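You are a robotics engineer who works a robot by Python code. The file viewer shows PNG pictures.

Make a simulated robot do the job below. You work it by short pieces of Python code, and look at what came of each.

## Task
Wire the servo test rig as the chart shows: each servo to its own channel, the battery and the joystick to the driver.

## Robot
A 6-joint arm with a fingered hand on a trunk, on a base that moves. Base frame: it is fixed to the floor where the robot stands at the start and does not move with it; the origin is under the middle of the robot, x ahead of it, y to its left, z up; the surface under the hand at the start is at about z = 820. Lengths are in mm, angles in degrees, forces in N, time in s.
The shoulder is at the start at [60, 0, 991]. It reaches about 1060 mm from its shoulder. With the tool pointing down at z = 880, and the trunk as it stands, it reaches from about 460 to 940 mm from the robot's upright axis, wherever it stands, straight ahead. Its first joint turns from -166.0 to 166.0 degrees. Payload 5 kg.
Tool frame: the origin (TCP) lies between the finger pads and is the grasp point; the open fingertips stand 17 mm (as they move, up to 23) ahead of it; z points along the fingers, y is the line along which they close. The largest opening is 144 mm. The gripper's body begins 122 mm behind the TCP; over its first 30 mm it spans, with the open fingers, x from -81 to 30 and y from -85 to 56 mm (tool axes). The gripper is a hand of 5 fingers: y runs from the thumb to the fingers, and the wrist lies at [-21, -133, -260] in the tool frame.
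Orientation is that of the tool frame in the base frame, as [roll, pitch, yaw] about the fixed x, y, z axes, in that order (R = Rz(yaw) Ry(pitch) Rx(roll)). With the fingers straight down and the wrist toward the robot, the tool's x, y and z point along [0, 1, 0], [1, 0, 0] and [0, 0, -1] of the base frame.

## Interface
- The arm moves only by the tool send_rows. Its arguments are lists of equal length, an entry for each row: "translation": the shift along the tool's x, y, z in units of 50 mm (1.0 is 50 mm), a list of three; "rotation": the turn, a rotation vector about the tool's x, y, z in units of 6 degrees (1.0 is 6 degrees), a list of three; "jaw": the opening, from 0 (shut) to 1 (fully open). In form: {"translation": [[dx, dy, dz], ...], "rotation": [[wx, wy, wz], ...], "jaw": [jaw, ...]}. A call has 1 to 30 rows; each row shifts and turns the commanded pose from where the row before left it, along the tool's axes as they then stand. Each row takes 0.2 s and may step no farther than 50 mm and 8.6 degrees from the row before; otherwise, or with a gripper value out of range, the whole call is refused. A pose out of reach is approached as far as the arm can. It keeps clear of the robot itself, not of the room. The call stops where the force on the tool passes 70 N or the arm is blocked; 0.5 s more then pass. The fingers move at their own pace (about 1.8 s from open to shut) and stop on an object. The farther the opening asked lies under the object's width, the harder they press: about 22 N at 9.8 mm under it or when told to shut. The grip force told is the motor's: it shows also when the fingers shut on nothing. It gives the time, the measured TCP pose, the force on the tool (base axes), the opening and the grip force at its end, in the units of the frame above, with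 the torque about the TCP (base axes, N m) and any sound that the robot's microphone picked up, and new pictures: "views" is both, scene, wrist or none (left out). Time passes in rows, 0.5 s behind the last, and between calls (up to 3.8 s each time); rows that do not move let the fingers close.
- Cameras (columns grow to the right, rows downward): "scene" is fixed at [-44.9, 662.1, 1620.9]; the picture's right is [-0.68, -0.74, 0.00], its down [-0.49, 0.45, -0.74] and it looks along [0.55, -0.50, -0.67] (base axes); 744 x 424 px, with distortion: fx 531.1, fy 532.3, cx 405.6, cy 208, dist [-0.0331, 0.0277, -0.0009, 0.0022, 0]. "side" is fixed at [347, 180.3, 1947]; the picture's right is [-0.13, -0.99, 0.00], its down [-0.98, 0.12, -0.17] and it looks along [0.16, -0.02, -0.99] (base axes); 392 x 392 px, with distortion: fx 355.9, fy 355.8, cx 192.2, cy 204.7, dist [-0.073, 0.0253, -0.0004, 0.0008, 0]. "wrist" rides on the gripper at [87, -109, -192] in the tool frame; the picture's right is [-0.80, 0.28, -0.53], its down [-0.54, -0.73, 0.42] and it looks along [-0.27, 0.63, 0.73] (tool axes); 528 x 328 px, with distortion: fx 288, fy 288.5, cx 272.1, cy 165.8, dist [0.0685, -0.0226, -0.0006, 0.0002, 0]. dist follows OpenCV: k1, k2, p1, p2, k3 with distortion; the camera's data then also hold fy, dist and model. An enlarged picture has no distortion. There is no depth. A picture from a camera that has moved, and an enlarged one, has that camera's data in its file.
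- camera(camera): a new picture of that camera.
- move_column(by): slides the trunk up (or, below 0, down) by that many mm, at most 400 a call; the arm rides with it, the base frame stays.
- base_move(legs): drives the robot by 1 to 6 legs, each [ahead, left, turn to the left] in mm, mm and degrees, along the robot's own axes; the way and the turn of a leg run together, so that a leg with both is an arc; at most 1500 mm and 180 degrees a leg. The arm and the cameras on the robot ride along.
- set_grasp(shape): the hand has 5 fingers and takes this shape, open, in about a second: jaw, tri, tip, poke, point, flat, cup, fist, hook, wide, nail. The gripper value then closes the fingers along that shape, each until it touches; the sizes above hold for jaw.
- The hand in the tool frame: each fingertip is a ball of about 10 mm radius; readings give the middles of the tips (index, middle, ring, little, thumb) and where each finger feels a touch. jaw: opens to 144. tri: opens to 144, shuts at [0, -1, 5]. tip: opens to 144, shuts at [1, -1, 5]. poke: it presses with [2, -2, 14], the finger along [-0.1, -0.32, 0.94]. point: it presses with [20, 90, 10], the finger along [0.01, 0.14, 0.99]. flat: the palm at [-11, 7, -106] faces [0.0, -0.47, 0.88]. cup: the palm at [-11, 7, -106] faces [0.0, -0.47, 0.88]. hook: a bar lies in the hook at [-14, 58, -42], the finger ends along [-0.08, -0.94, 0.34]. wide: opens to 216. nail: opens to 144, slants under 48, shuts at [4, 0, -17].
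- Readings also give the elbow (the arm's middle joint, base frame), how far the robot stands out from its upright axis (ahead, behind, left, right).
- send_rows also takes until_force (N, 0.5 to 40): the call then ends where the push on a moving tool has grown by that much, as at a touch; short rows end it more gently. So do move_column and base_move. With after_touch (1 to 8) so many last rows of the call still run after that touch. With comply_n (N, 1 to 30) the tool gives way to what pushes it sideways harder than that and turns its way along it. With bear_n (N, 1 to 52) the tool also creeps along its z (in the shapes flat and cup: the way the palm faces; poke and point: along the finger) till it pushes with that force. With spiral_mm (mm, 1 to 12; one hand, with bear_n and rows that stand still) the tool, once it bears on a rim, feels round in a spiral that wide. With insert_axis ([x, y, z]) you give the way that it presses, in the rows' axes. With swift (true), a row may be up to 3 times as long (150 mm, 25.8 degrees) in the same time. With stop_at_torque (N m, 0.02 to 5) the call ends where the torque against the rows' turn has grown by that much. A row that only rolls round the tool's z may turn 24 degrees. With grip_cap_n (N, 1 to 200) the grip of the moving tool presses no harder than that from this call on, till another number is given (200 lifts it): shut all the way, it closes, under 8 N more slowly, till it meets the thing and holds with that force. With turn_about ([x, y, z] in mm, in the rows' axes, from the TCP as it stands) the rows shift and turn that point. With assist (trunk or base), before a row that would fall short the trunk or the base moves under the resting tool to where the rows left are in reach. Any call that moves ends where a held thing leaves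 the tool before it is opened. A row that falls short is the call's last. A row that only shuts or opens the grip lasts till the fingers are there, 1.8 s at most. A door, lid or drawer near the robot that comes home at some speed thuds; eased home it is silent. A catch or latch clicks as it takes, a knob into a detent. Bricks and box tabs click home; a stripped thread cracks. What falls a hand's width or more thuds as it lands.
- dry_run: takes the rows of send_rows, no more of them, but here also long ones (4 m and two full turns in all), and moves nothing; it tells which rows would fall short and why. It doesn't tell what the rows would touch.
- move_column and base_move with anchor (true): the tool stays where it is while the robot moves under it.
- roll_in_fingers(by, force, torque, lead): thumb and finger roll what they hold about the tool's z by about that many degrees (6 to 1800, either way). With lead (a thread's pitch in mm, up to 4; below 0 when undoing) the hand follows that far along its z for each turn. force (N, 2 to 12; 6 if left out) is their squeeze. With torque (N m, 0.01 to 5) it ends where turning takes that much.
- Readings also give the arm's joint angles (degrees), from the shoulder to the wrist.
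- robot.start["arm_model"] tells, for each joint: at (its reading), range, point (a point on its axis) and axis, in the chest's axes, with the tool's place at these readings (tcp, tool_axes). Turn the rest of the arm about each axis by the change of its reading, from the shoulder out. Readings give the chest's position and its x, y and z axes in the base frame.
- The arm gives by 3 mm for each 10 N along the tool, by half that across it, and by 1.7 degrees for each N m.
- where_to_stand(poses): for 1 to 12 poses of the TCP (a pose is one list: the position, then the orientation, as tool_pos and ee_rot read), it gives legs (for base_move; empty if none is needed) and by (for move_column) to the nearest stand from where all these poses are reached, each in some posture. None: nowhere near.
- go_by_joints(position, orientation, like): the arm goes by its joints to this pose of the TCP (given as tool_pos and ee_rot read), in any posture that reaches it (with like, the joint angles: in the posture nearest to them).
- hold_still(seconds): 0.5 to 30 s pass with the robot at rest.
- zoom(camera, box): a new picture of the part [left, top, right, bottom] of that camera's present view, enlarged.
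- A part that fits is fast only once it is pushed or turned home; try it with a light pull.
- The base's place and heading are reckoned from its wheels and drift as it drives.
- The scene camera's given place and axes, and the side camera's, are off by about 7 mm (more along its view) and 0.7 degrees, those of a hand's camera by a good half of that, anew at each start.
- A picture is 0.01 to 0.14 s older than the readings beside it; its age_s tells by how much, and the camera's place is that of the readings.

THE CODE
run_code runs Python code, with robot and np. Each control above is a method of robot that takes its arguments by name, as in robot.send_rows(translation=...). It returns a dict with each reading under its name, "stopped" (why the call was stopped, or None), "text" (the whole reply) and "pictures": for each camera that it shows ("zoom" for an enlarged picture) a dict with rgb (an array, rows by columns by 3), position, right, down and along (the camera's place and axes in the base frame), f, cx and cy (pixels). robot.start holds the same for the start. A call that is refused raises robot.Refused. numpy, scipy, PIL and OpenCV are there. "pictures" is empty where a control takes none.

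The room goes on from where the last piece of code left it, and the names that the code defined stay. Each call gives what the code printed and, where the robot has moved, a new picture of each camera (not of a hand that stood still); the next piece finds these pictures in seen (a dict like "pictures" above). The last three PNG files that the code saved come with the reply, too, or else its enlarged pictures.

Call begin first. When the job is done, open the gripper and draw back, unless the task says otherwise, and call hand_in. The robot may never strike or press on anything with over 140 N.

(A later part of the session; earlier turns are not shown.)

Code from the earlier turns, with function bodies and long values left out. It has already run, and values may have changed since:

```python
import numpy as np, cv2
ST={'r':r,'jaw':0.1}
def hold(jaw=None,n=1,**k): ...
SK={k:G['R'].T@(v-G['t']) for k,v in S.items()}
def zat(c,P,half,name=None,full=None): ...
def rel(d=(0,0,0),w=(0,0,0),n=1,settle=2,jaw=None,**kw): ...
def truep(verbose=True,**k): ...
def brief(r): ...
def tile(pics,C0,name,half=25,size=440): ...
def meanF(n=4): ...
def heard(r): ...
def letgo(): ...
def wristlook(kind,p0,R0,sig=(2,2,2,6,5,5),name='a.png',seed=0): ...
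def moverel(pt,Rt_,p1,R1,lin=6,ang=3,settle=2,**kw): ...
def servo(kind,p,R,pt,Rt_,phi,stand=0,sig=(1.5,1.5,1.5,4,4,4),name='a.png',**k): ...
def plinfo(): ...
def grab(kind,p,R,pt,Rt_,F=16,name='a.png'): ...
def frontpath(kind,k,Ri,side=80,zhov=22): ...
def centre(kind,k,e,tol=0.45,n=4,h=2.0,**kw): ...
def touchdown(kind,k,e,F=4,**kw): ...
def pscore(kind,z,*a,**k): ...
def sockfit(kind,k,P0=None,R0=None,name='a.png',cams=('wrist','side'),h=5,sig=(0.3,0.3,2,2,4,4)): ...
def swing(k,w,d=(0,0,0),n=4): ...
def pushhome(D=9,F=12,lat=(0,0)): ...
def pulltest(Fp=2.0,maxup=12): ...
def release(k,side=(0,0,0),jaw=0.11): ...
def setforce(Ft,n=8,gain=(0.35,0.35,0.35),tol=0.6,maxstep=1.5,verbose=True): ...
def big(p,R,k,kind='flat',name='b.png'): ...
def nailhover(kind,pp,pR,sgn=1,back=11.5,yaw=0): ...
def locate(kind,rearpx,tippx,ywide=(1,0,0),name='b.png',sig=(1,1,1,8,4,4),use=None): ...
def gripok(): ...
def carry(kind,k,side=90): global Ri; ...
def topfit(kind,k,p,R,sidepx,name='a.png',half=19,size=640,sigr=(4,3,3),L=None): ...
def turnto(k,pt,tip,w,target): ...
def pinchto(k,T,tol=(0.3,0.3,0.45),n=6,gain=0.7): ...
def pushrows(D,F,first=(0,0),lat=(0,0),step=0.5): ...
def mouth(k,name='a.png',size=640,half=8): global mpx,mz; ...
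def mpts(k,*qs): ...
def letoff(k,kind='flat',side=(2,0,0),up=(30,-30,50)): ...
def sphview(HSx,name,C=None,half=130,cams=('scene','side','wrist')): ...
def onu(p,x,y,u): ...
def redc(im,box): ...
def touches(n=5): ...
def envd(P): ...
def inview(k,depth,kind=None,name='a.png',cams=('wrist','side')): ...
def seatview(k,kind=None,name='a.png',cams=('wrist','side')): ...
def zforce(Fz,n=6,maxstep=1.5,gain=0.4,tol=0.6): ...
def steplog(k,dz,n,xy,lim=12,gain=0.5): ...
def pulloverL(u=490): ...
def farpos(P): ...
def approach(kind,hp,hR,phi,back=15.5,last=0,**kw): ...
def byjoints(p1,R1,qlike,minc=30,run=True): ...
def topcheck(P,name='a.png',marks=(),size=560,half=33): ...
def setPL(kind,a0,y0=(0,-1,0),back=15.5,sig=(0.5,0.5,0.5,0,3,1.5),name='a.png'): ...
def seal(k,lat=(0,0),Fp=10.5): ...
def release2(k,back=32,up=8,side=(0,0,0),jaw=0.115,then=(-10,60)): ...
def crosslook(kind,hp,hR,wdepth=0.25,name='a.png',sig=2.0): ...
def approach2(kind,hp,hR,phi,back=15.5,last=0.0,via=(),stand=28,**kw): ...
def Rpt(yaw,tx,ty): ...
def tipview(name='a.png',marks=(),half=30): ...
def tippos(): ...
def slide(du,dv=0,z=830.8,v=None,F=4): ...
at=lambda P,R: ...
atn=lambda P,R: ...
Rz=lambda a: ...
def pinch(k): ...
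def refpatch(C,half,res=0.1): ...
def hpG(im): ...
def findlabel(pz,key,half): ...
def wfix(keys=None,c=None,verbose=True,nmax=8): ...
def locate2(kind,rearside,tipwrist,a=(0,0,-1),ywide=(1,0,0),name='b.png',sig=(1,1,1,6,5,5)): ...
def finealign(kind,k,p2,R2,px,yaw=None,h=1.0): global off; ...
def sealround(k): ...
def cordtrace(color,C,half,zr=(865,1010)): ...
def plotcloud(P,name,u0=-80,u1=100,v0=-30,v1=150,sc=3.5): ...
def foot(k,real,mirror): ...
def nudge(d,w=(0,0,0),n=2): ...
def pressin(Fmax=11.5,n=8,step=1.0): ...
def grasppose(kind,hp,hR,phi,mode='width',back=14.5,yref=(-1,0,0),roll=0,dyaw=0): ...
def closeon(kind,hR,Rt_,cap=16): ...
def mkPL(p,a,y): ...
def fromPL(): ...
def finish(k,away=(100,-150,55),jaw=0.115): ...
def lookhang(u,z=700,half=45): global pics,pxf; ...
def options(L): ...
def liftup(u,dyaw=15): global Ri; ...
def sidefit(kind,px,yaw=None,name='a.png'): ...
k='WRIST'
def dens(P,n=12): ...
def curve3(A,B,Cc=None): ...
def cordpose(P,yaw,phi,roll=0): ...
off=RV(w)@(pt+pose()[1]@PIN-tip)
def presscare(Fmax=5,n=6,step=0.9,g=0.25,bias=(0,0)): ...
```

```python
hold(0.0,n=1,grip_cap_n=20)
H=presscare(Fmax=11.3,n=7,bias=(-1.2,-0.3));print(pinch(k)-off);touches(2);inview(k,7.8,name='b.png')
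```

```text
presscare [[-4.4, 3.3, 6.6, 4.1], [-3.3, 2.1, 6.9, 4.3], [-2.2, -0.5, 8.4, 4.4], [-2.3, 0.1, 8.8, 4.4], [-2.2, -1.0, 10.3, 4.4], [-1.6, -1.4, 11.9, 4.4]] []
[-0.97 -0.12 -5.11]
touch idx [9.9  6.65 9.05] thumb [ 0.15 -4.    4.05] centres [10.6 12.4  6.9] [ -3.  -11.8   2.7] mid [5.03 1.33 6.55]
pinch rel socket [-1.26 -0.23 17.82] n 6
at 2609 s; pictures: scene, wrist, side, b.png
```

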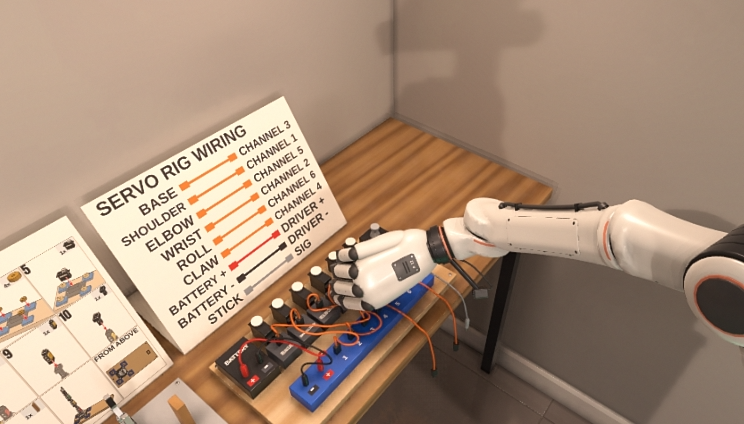

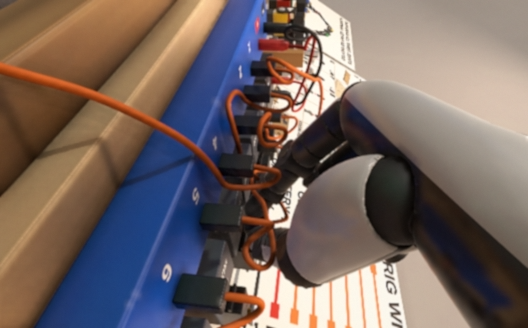

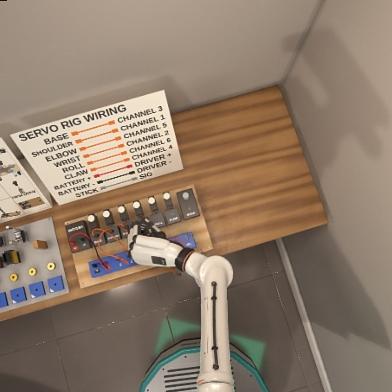

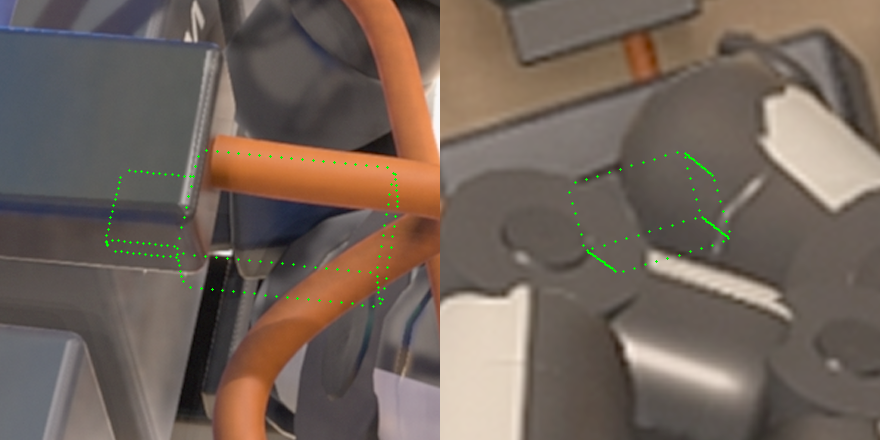

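```python
print(ST['r']['fingertips'],ST['r']['touch'])
pt,Rt_,cw=truep();print([ (pt+Rt_@np.array(ST['r']['fingertips'][j])-SK[k]).round(1) for j in (0,4)])
C=SK[k]+[0,0,10];pics=[cw(zat('wrist',C,22)),zat('side',C,22),zat('scene',C,22)];pxf=tile(pics,C,'a.png',half=22,size=600)
```

```text
[[10.6, 12.4, 6.9], [-13.0, -4.5, -83.3], [-36.7, -5.2, -92.8], [-52.7, -8.0, -99.8], [-3.0, -11.8, 2.7]] [[9.3, 6.8, 8.6], None, None, None, [0.5, -4.1, 3.9]]
wfix ['L6', 'L5', 'L4', 'LROLL', 'L2', 'L1'] of 11 [-0.24 -1.52 -0.06  0.06 -0.09  0.07]
true [168.49  83.84 883.73] minus reading [-1.07 -0.95 -1.7 ] [-0.2  -0.07 -0.  ]
[array([-16.1,  -4. ,  10.8]), array([ 9.9,  0.6, 20.3])]
at 2609 s; pictures: a.png
```

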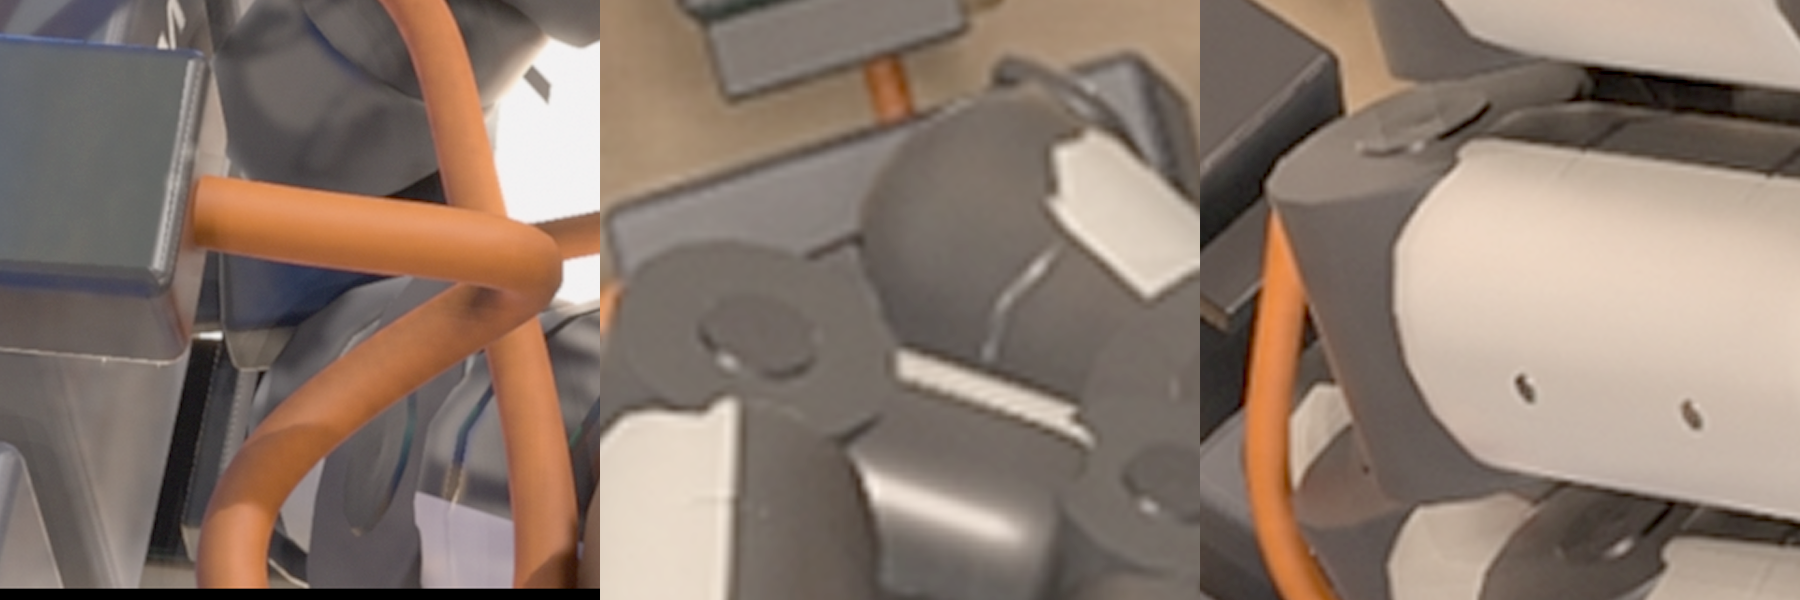

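```python
r=rel([0.3,0,3.0],n=2,jaw=0.125,settle=3);brief(r)
print(meanF(3),ST['r']['fingertips'],ST['r']['touch'])
pt,Rt_,cw=truep();print([ (pt+Rt_@np.array(ST['r']['fingertips'][j])-SK[k]).round(1) for j in (0,4)])
inview(k,4,name='b.png');mouth(k,'c.png')
```

```text
z 881.3 p [170.3   82.63] F [ 0.87  0.36 -0.1 ] w 20.6 g 0.1 touch None | None | ['mean force: [0.34, -0.12, -0.18]']
Traceback (most recent call last):
  File "code413", line 2, in <module>
    print(meanF(3),ST['r']['fingertips'],ST['r']['touch'])
                                         ~~~~~~~^^^^^^^^^
KeyError: 'touch'
at 2611 s; pictures: scene, wrist, side
```

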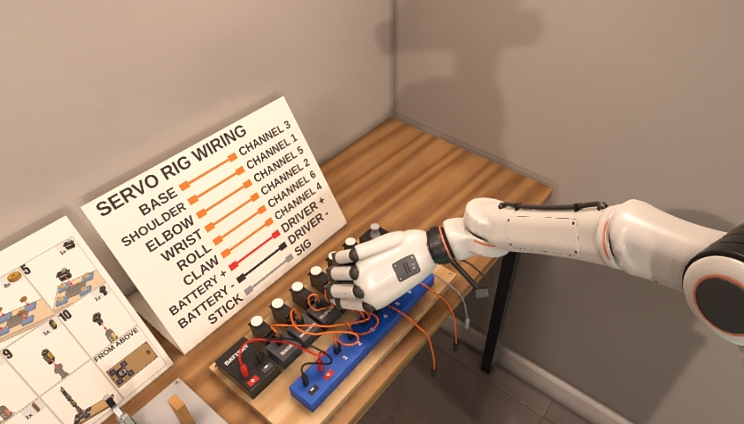

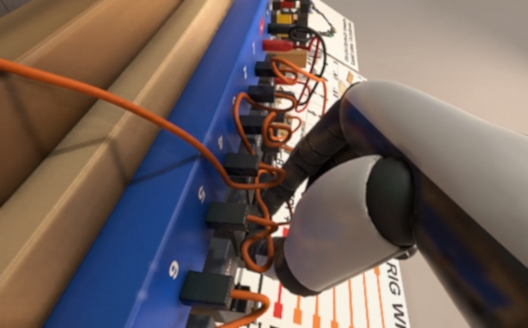

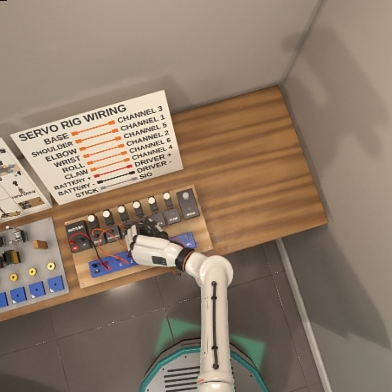

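```python
print(ST['r']['fingertips'])
pt,Rt_,cw=truep();print([ (pt+Rt_@np.array(ST['r']['fingertips'][j])-SK[k]).round(1) for j in (0,4)])
inview(k,4,name='b.png');C=SK[k]+[0,0,10];pics=[cw(zat('wrist',C,22)),zat('side',C,22)];pxf=tile(pics,C,'a.png',half=22,size=640)
```

```text
[[1.1, 18.4, 5.2], [-12.1, -4.7, -66.3], [-35.4, -10.0, -78.9], [-52.1, -11.8, -87.4], [-0.5, -21.2, 3.7]]
wfix ['L6', 'L5', 'L4', 'L3', 'LROLL', 'L2', 'L1'] of 11 [ 0.55 -2.41  0.58 -0.01 -0.05  0.16]
true [169.81  82.96 880.6 ] minus reading [-0.41  0.21 -0.53] [-0.17 -0.11 -0.01]
[array([-19.4,  -0.9,  17. ]), array([20.1, -0.8, 13.3])]
pinch rel socket [ 0.04 -1.13 14.68] n 7
at 2636 s; pictures: b.png, a.png
```

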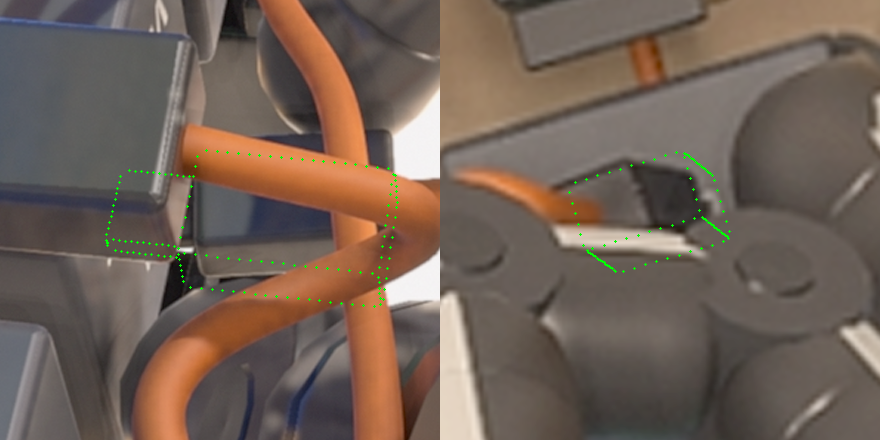

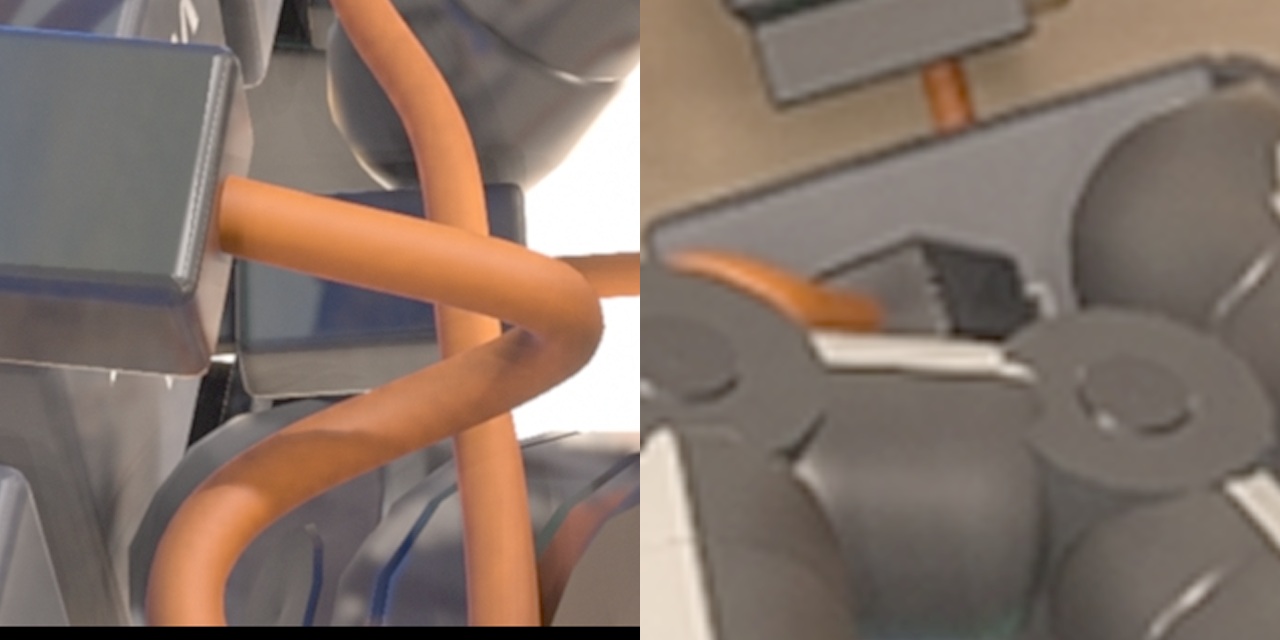

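```python
r=rel([0.3,0.9,4.3],n=6,settle=2);brief(r)
r=hold(0.088,n=3,grip_cap_n=4);brief(r);print(ST['r']['fingertips'])
pt,Rt_,cw=truep();print([ (pt+Rt_@np.array(ST['r']['fingertips'][j])-SK[k]).round(1) for j in (0,4)])
inview(k,3.5,name='b.png');C=SK[k]+[0,0,10];pics=[cw(zat('wrist',C,22)),zat('side',C,22)];pxf=tile(pics,C,'a.png',half=22,size=640)
```

```text
z 884.6 p [171.25  83.99] F [-0.41 -0.64  0.4 ] w 20.6 g 0.1 touch None | None | ['mean force: [-0.45, -0.26, 0.05]']
z 884.6 p [171.23  83.89] F [0.64 0.19 0.9 ] w 14.6 g 4.1 touch [[-0.3, 7.2, 4.4], None, None, None, [2.1, -6.5, 4.8]] | None | ['mean force: [-0.04, 0.22, 0.21]']
[[1.1, 15.4, 5.0], [-12.3, -3.8, -77.9], [-36.4, -8.1, -88.3], [-52.0, -8.5, -96.9], [-0.8, -15.2, 2.9]]
wfix ['L6', 'L5', 'L4', 'L3', 'LROLL', 'L2', 'L1'] of 11 [ 0.91 -2.59 -0.65  0.07 -0.05  0.15]
true [169.77  83.8  883.56] minus reading [-1.46 -0.09 -1.07] [-0.14 -0.1  -0.03]
[array([-16.4,  -0.1,  19.7]), array([14.2, -0.5, 17.8])]
pinch rel socket [ 0.04 -0.39 17.63] n 7
at 2665 s; pictures: scene, wrist, side, b.png, a.png
```

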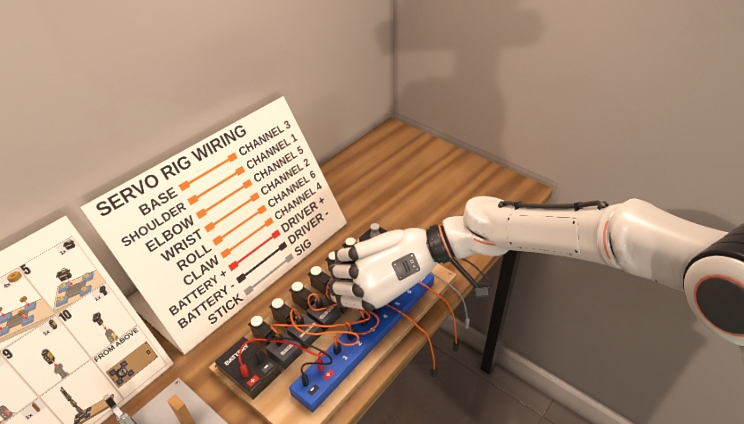

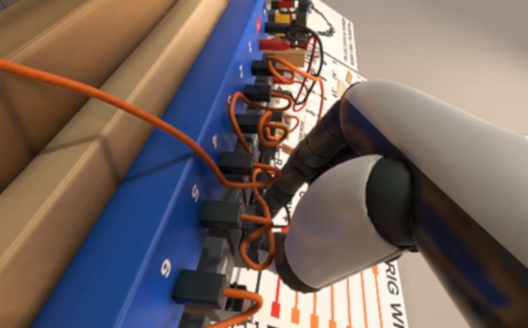

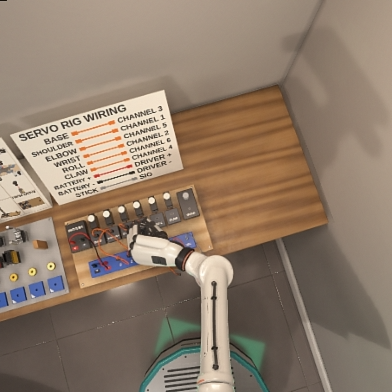

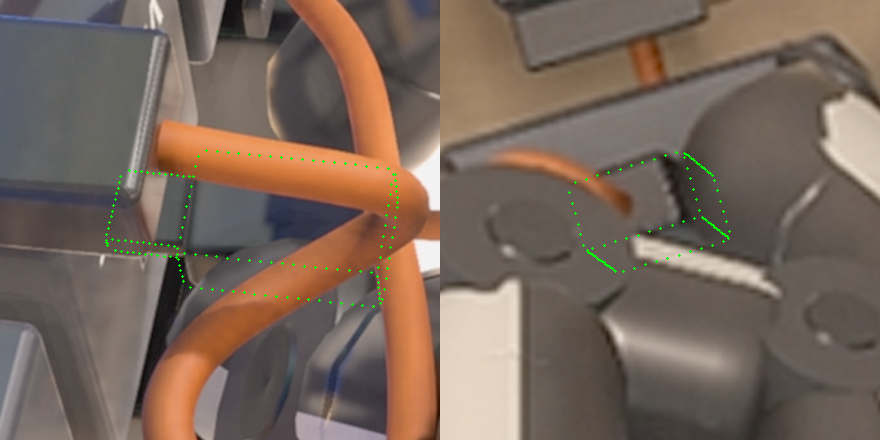

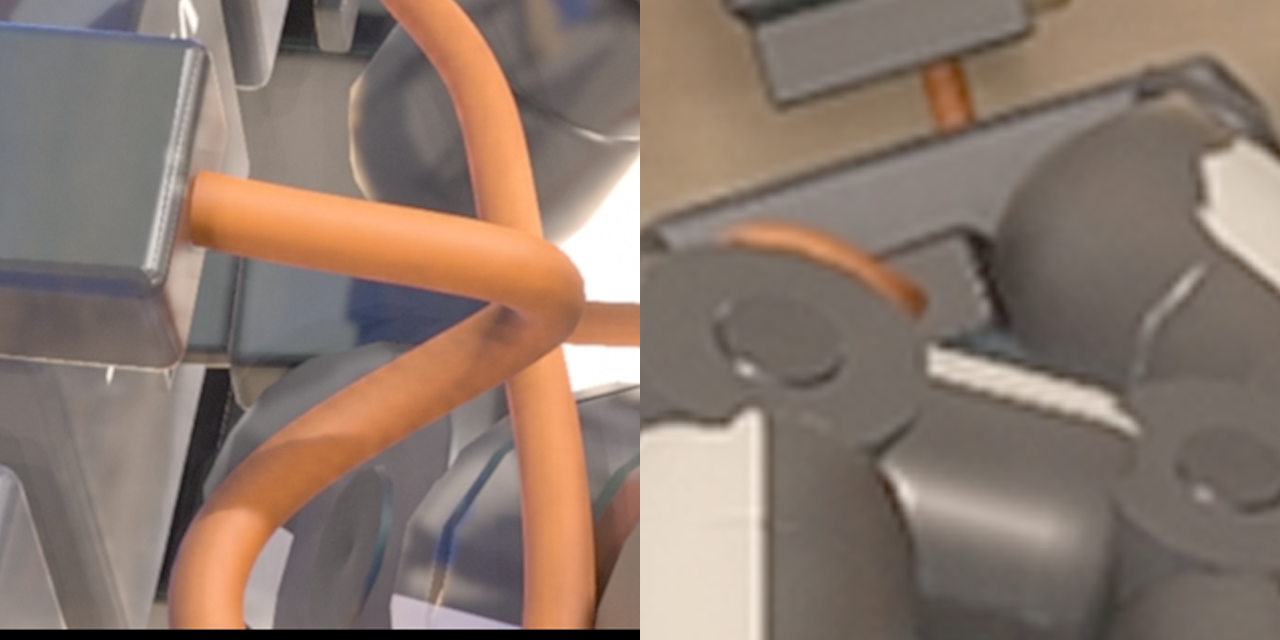

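```python
r=hold(0.0,n=3,grip_cap_n=10);brief(r)
r=hold(0.0,n=3,grip_cap_n=20);brief(r);touches(2);print(meanF(3))
pt,Rt_,cw=truep();print([ (pt+Rt_@np.array(ST['r']['fingertips'][j])-SK[k]).round(1) for j in (0,4)])
inview(k,3.5,name='b.png');mouth(k,'c.png')
```

```text
z 884.8 p [171.15  84.01] F [ 0.2  -0.03  1.1 ] w 12.7 g 10.3 touch [[1.2, 6.0, 4.1], None, None, None, [1.8, -5.5, 3.5]] | None | ['mean force: [0.11, 0.09, 0.71]']
z 884.5 p [171.53  83.84] F [0.95 0.24 0.2 ] w 11.1 g 19.9 touch [[-0.5, 5.1, 4.1], None, None, None, [1.1, -5.9, 3.9]] | None | ['mean force: [0.41, -0.72, 0.31]']
touch idx [-0.2   6.25  4.35] thumb [ 1.05 -6.15  4.05] centres [ 1.5 13.3  5. ] [  0.  -14.    3.4] mid [0.43 0.05 4.2 ]
[ 1.18 -0.13  0.21]
wfix ['L6', 'L5', 'L4', 'L3', 'LROLL', 'L2', 'L1'] of 11 [ 0.93 -2.55 -0.64  0.06 -0.06  0.17]
true [170.08  83.59 883.58] minus reading [-1.34 -0.27 -1.04] [-0.14 -0.04  0.03]
[array([-14.1,  -0.6,  19. ]), array([13.2, -0.8, 17.1])]
pinch rel socket [ 0.35 -0.5  17.66] n 7
at 2673 s; pictures: scene, wrist, side, b.png, c.png
```

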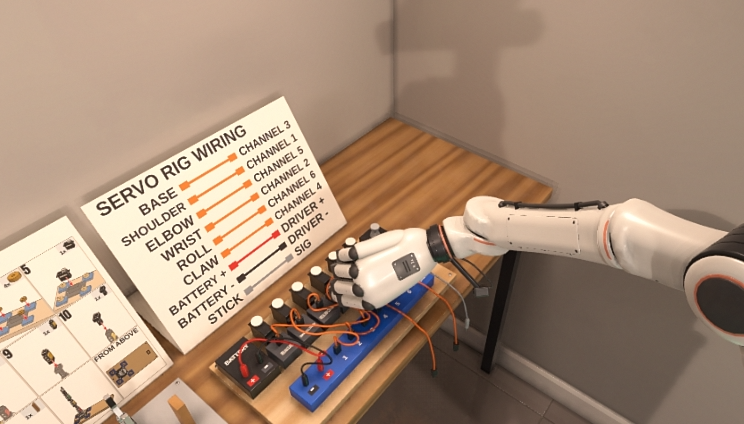

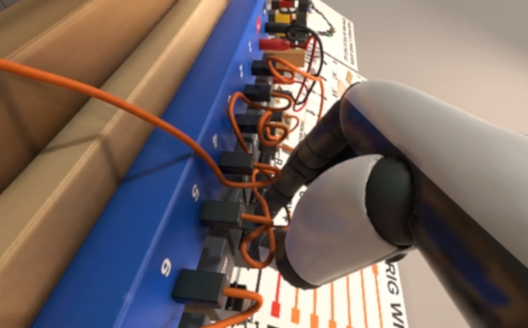

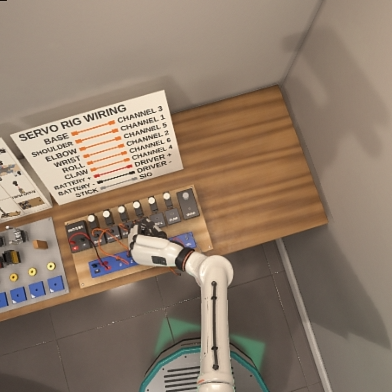

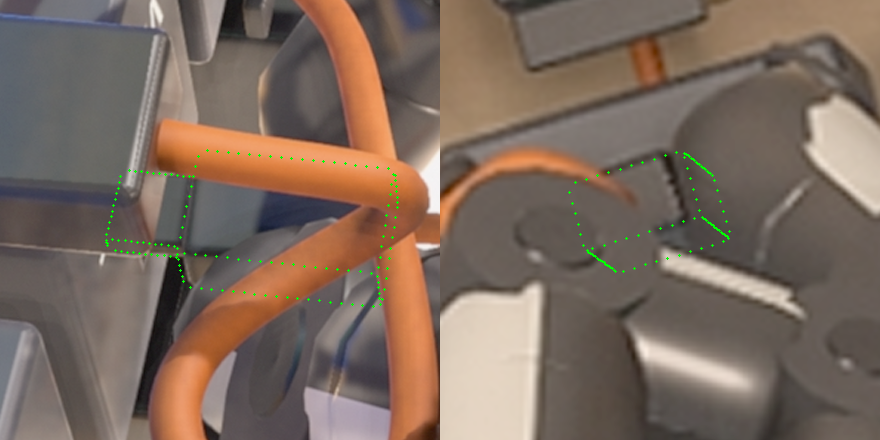

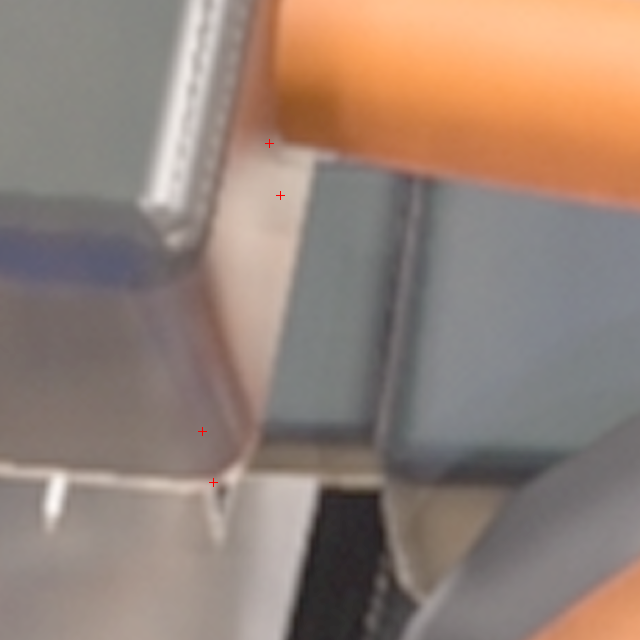

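```python
r=hold(0.1,n=2,grip_cap_n=4);brief(r)
c=pinchto(k,[0.7,-0.3,19.6],tol=(0.4,0.45,0.4),n=5)
print(pinch(k));inview(k,3.5,name='b.png')
```

```text
z 884.4 p [170.85  84.06] F [ 0.14 -0.94  0.4 ] w 12.0 g 0.1 touch None | None | ['mean force: [-0.15, -0.75, 0.34]']
pinchto [[-0.21, -0.39, 17.47], [0.47, -0.18, 18.54], [0.33, 0.84, 19.56], [-0.22, -1.03, 19.37], [0.35, -0.78, 20.13]]
[ 1.36 -0.41 20.27]
pinch rel socket [ 1.36 -0.41 20.27] n 7
at 2679 s; pictures: scene, wrist, side, b.png
```

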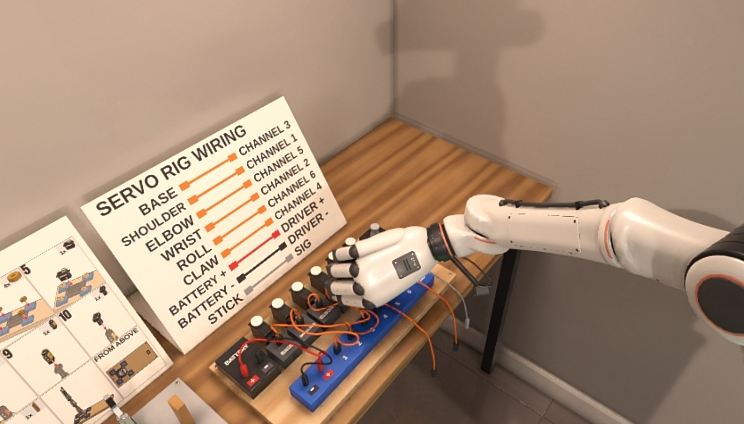

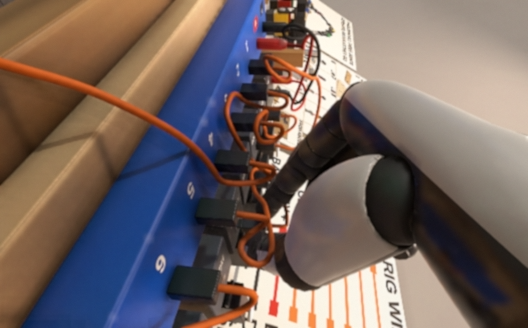

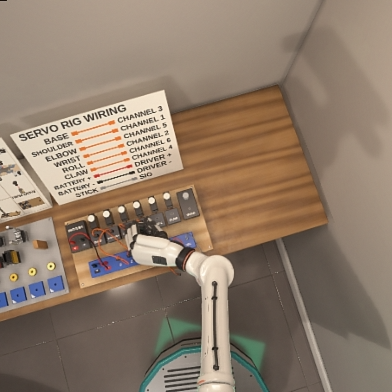

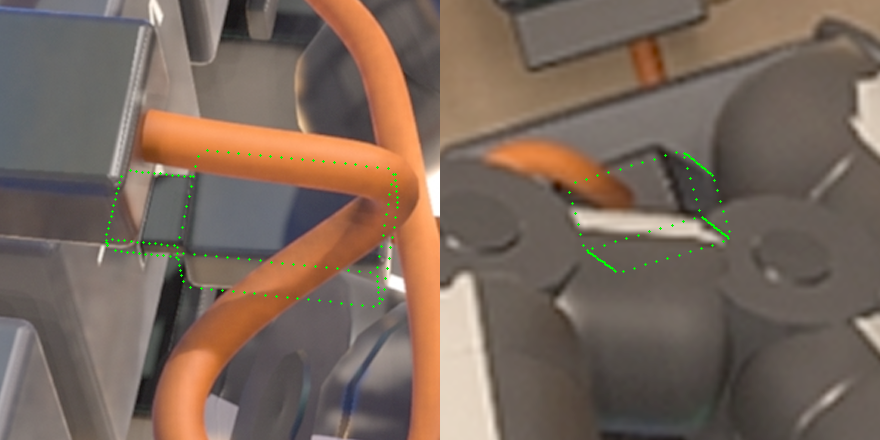

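```python
c=pinchto(k,[0.6,-0.2,19.4],tol=(0.45,0.45,0.4),n=7);c=pinch(k);print(c)
if abs(c-np.array([0.6,-0.2,19.4])).max()<0.8:
    r=hold(0.0,n=3,grip_cap_n=5);brief(r)
    r=hold(0.0,n=3,grip_cap_n=20);brief(r);touches(2);print(meanF(3))
    pt,Rt_,cw=truep();print([ (pt+Rt_@np.array(ST['r']['fingertips'][j])-SK[k]).round(1) for j in (0,4)])
inview(k,3.5,name='b.png');mouth(k,'c.png')
```

```text
pinchto [[1.36, -0.41, 20.27], [0.91, -1.21, 18.9], [0.59, -0.42, 18.84], [0.49, 0.62, 18.79], [0.48, 0.51, 18.76], [0.83, -0.75, 20.68], [-0.08, -0.29, 19.57]]
[ 0.81  0.03 19.66]
z 887.3 p [172.27  84.02] F [0.15 0.28 1.2 ] w 0.1 g 5.0 touch [[0.2, 5.9, 6.5], None, None, None, [1.4, -5.8, 6.2]] | None | ['mean force: [-0.21, 0.06, 0.91]']
z 887.4 p [170.54  85.23] F [-2.68  0.96  2.4 ] w 0.1 g 20.1 touch [[4.5, 7.4, 6.8], None, None, None, [1.8, -5.6, 4.1]] | None | ['mean force: [0.05, 1.2, 1.62]']
touch idx [7.   7.65 6.9 ] thumb [ 1.4 -3.6  4.7] centres [ 8.8  12.45  7.85] [ -0.6 -12.1   4.4] mid [4.2  2.03 5.8 ]
[-2.73  0.9   2.05]
wfix ['L6', 'L5', 'L4', 'L3', 'LROLL', 'L2', 'L1'] of 11 [-0.87 -1.56 -0.24 -0.02 -0.05  0.04]
true [169.42  84.45 886.1 ] minus reading [-1.12 -0.78 -1.02] [-0.12 -0.08 -0.08]
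[array([-15. ,  -1.7,  14.1]), array([10.6,  1.2, 19.8])]
pinch rel socket [-0.32  0.36 20.18] n 7
at 2688 s; pictures: scene, wrist, side, b.png, c.png
```

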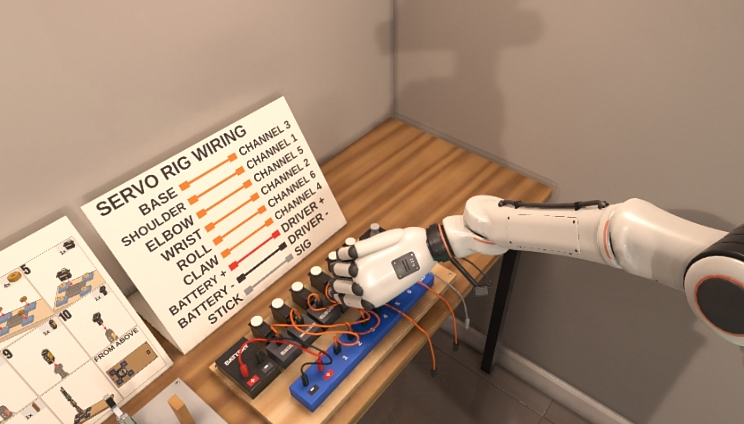

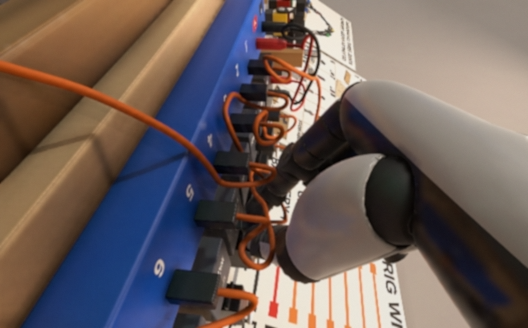

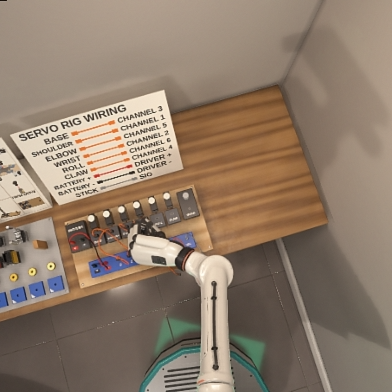

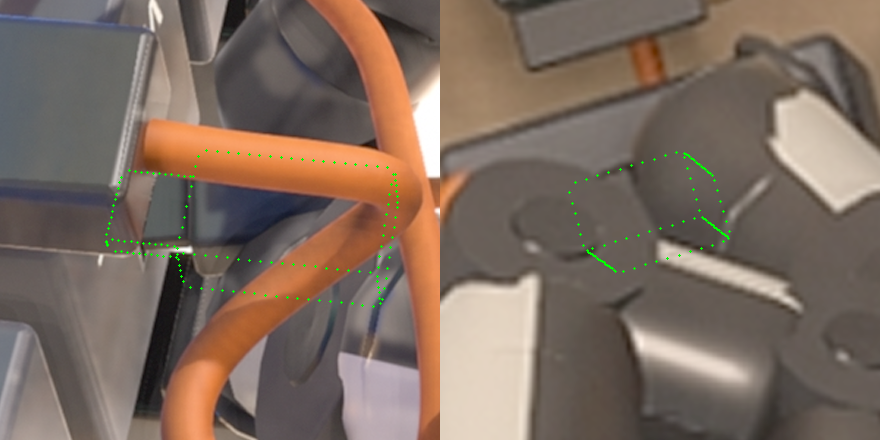

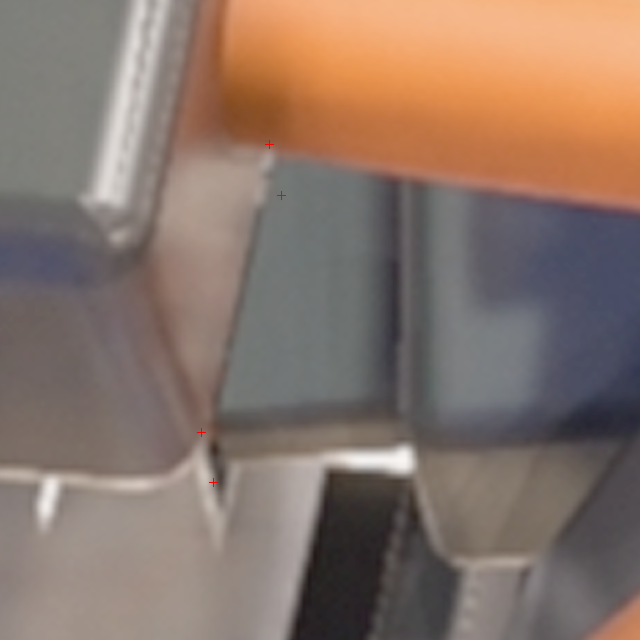

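```python
r=hold(0.125,n=3,grip_cap_n=4);brief(r)
c=pinch(k);print(c)
if c[2]>19.9 or c[2]<18.6 or abs(c[0]-0.5)>0.7 or abs(c[1]+0.2)>0.7: c=pinchto(k,[0.5,-0.2,19.2],tol=(0.5,0.5,0.5),n=6)
inview(k,3.5,name='a.png')
r=hold(0.088,n=3,grip_cap_n=4);brief(r);print(ST['r']['fingertips'])
pt,Rt_,cw=truep();print([ (pt+Rt_@np.array(ST['r']['fingertips'][j])-SK[k]).round(1) for j in (0,4)])
inview(k,3.5,name='b.png');mouth(k,'c.png')
```

```text
z 886.0 p [171.71  85.54] F [ 0.62 -0.51  1.  ] w 16.9 g 0.1 touch None | None | ['mean force: [0.33, 0.82, 0.3]']
[ 0.98  0.01 19.58]
pinch rel socket [ 0.99  0.   19.59] n 7
z 886.0 p [171.71  85.54] F [ 0.26  0.36 -1.1 ] w 15.7 g 4.1 touch [[-0.3, 5.9, 4.2], None, None, None, [2.3, -7.0, 3.4]] | None | ['mean force: [0.1, 0.08, 0.0]']
[[1.1, 14.4, 4.9], [-12.1, -4.0, -76.9], [-35.5, -9.2, -88.2], [-52.3, -9.7, -96.4], [0.0, -15.7, 3.0]]
wfix ['L6', 'L5', 'L4', 'L3', 'LROLL', 'L2', 'L1'] of 11 [-0.38 -2.06 -1.04  0.   -0.06  0.08]
true [170.67  84.09 885.5 ] minus reading [-1.04 -1.45 -0.53] [-0.05 -0.17 -0.08]
[array([-14.5,   0.1,  21.5]), array([15.5, -0.6, 19. ])]
pinch rel socket [ 0.94 -0.   19.58] n 7
at 2709 s; pictures: scene, wrist, side, a.png, b.png, c.png
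```

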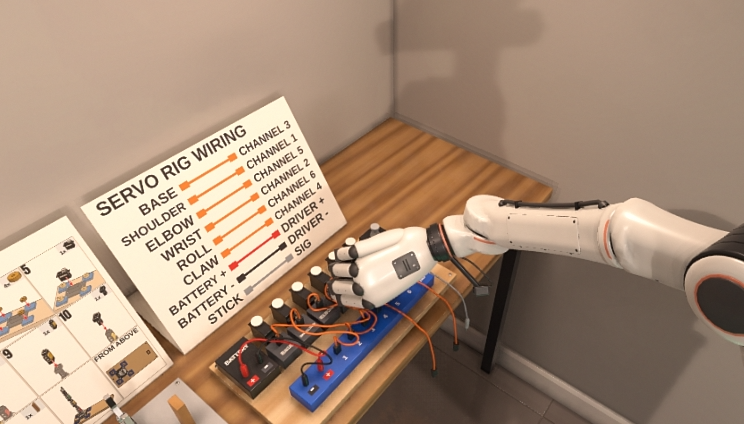

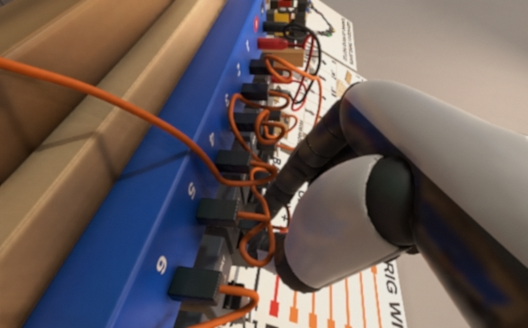

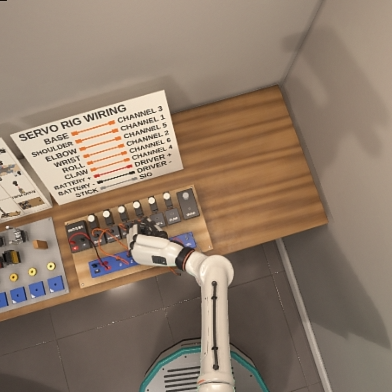

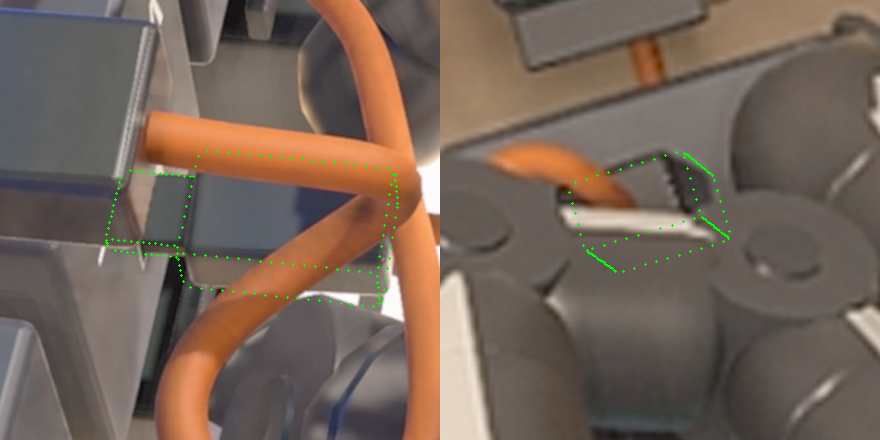

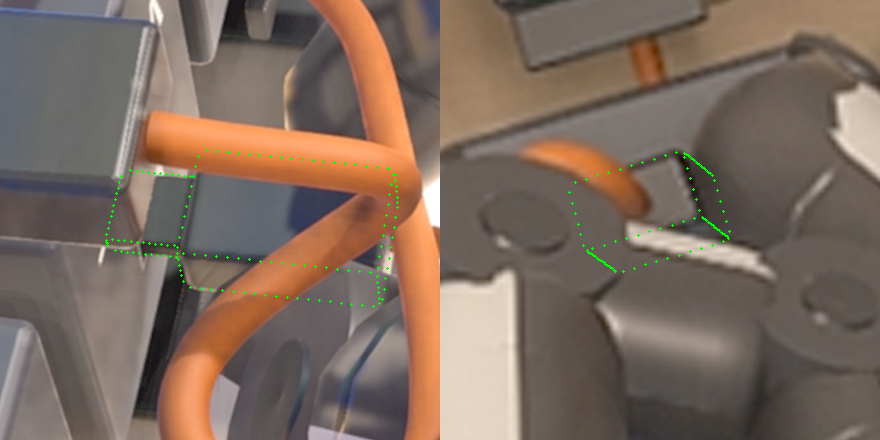

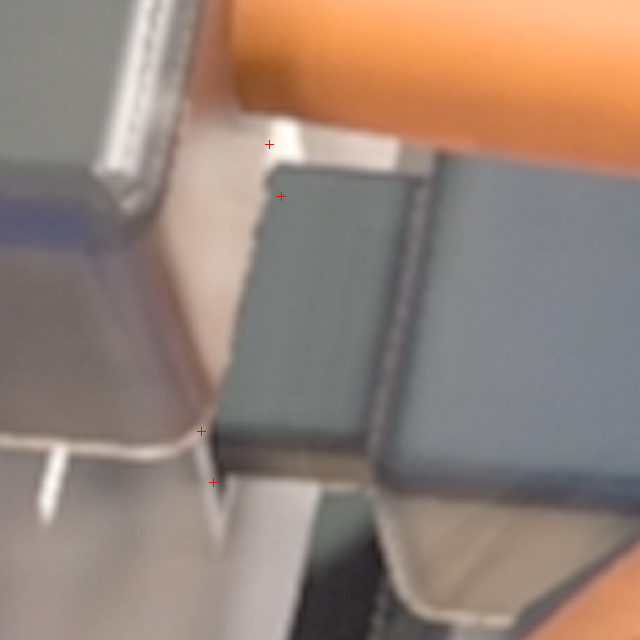

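```python
r=hold(0.0,n=3,grip_cap_n=10);brief(r);print(r['fingertips'][0],r['fingertips'][4])
r=hold(0.0,n=3,grip_cap_n=18);brief(r);touches(2);print(meanF(3))
inview(k,3.5,name='b.png');mouth(k,'c.png')
```

```text
z 885.9 p [171.91  85.5 ] F [ 1.15  0.21 -0.7 ] w 13.8 g 10.1 touch [[1.2, 5.8, 3.8], None, None, None, [2.0, -6.1, 3.9]] | None | ['mean force: [-0.1, -0.47, -0.13]']
[1.9, 12.4, 5.0] [1.2, -14.2, 3.0]
z 885.9 p [172.03  85.59] F [ 0.59 -0.71  0.3 ] w 13.0 g 17.2 touch [[0.4, 6.5, 3.0], None, None, None, [1.5, -6.6, 4.7]] | None | ['mean force: [0.21, -0.99, -0.19]']
touch idx [0.65 6.2  4.2 ] thumb [ 2.3  -5.45  4.4 ] centres [ 1.9 12.4  5. ] [  0.4 -13.7   3.3] mid [1.47 0.37 4.3 ]
[0.8  0.21 0.09]
pinch rel socket [ 1.15  0.02 19.57] n 7
at 2712 s; pictures: scene, wrist, side, b.png, c.png
```

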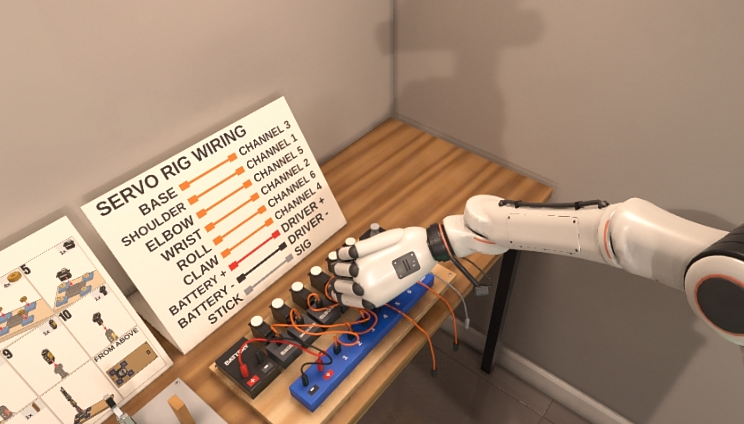

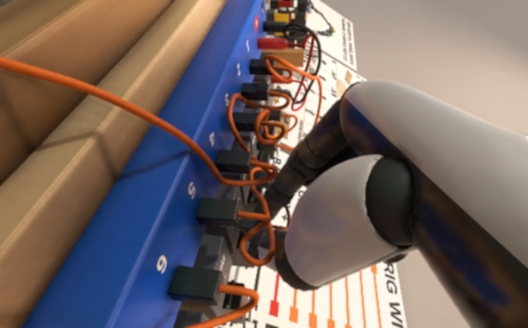

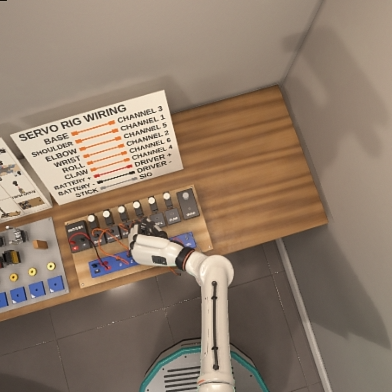

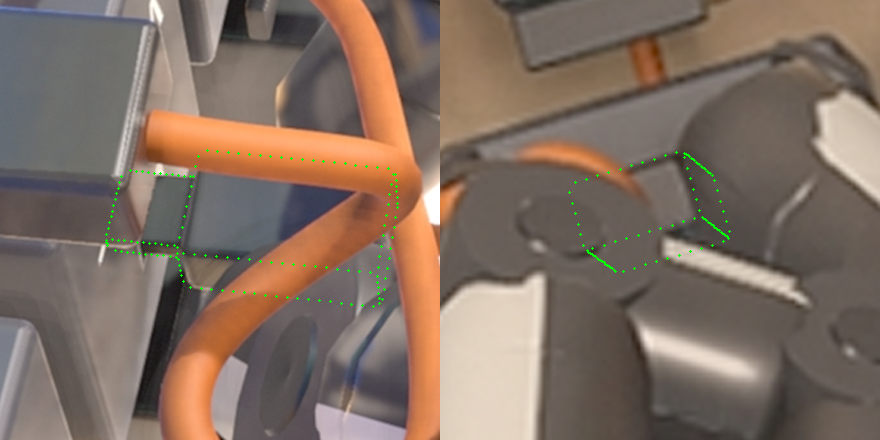

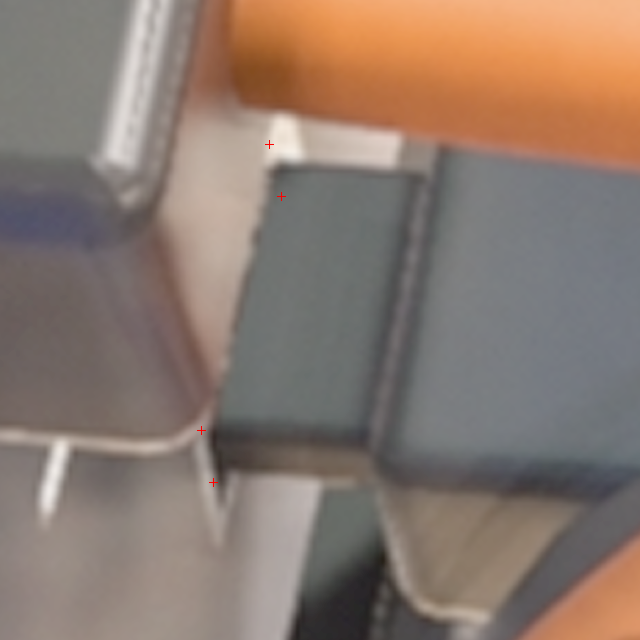

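```python
def presscare(Fmax=5,n=6,step=0.9,g=0.2,bias=(0,0),drift=(0,0)):
    log=[];H=[]
    for i in range(n):
        F=meanF(3);H+=heard(ST['r']);ix=ST['r']['fingertips'][0][0];log.append(F.round(1).tolist()+[ST['r']['width'],ix])
        if any('snap' in h for h in H) or F[2]>Fmax or (i>1 and F[2]<log[-2][2]-3) or ix>4.5: break
        lat=np.clip(g*(F[:2]-np.array(bias)),-0.6,0.6)+np.array(drift)
        r=rel([lat[0],lat[1],-step],settle=0);H+=heard(r)
    print('presscare',log,H);return H
H=presscare(Fmax=7.5,n=8,step=1.0,bias=(-0.7,-0.3),drift=(0,-0.15));print(pinch(k));touches(2);inview(k,5,name='b.png');mouth(k,'c.png')
```

```text
presscare [[0.7, -0.0, 0.0, 12.3, 1.9], [-0.4, -0.2, 1.9, 12.3, 1.9], [-0.7, 0.1, 4.5, 12.3, 1.9], [-0.8, 0.1, 4.6, 12.3, 1.9], [-0.4, 0.0, 6.5, 12.2, 1.9], [-0.6, -0.3, 6.4, 12.2, 1.9], [-0.3, -0.1, 7.8, 12.2, 1.1]] []
[ 1.26 -1.31 17.51]
touch idx [-0.5   7.15  4.3 ] thumb [ 0. -6.  4.] centres [ 1.1 13.1  4.8] [ -1.  -14.6   3. ] mid [-0.25  0.58  4.15]
pinch rel socket [ 1.25 -1.31 17.51] n 7
at 2720 s; pictures: scene, wrist, side, b.png, c.png
```

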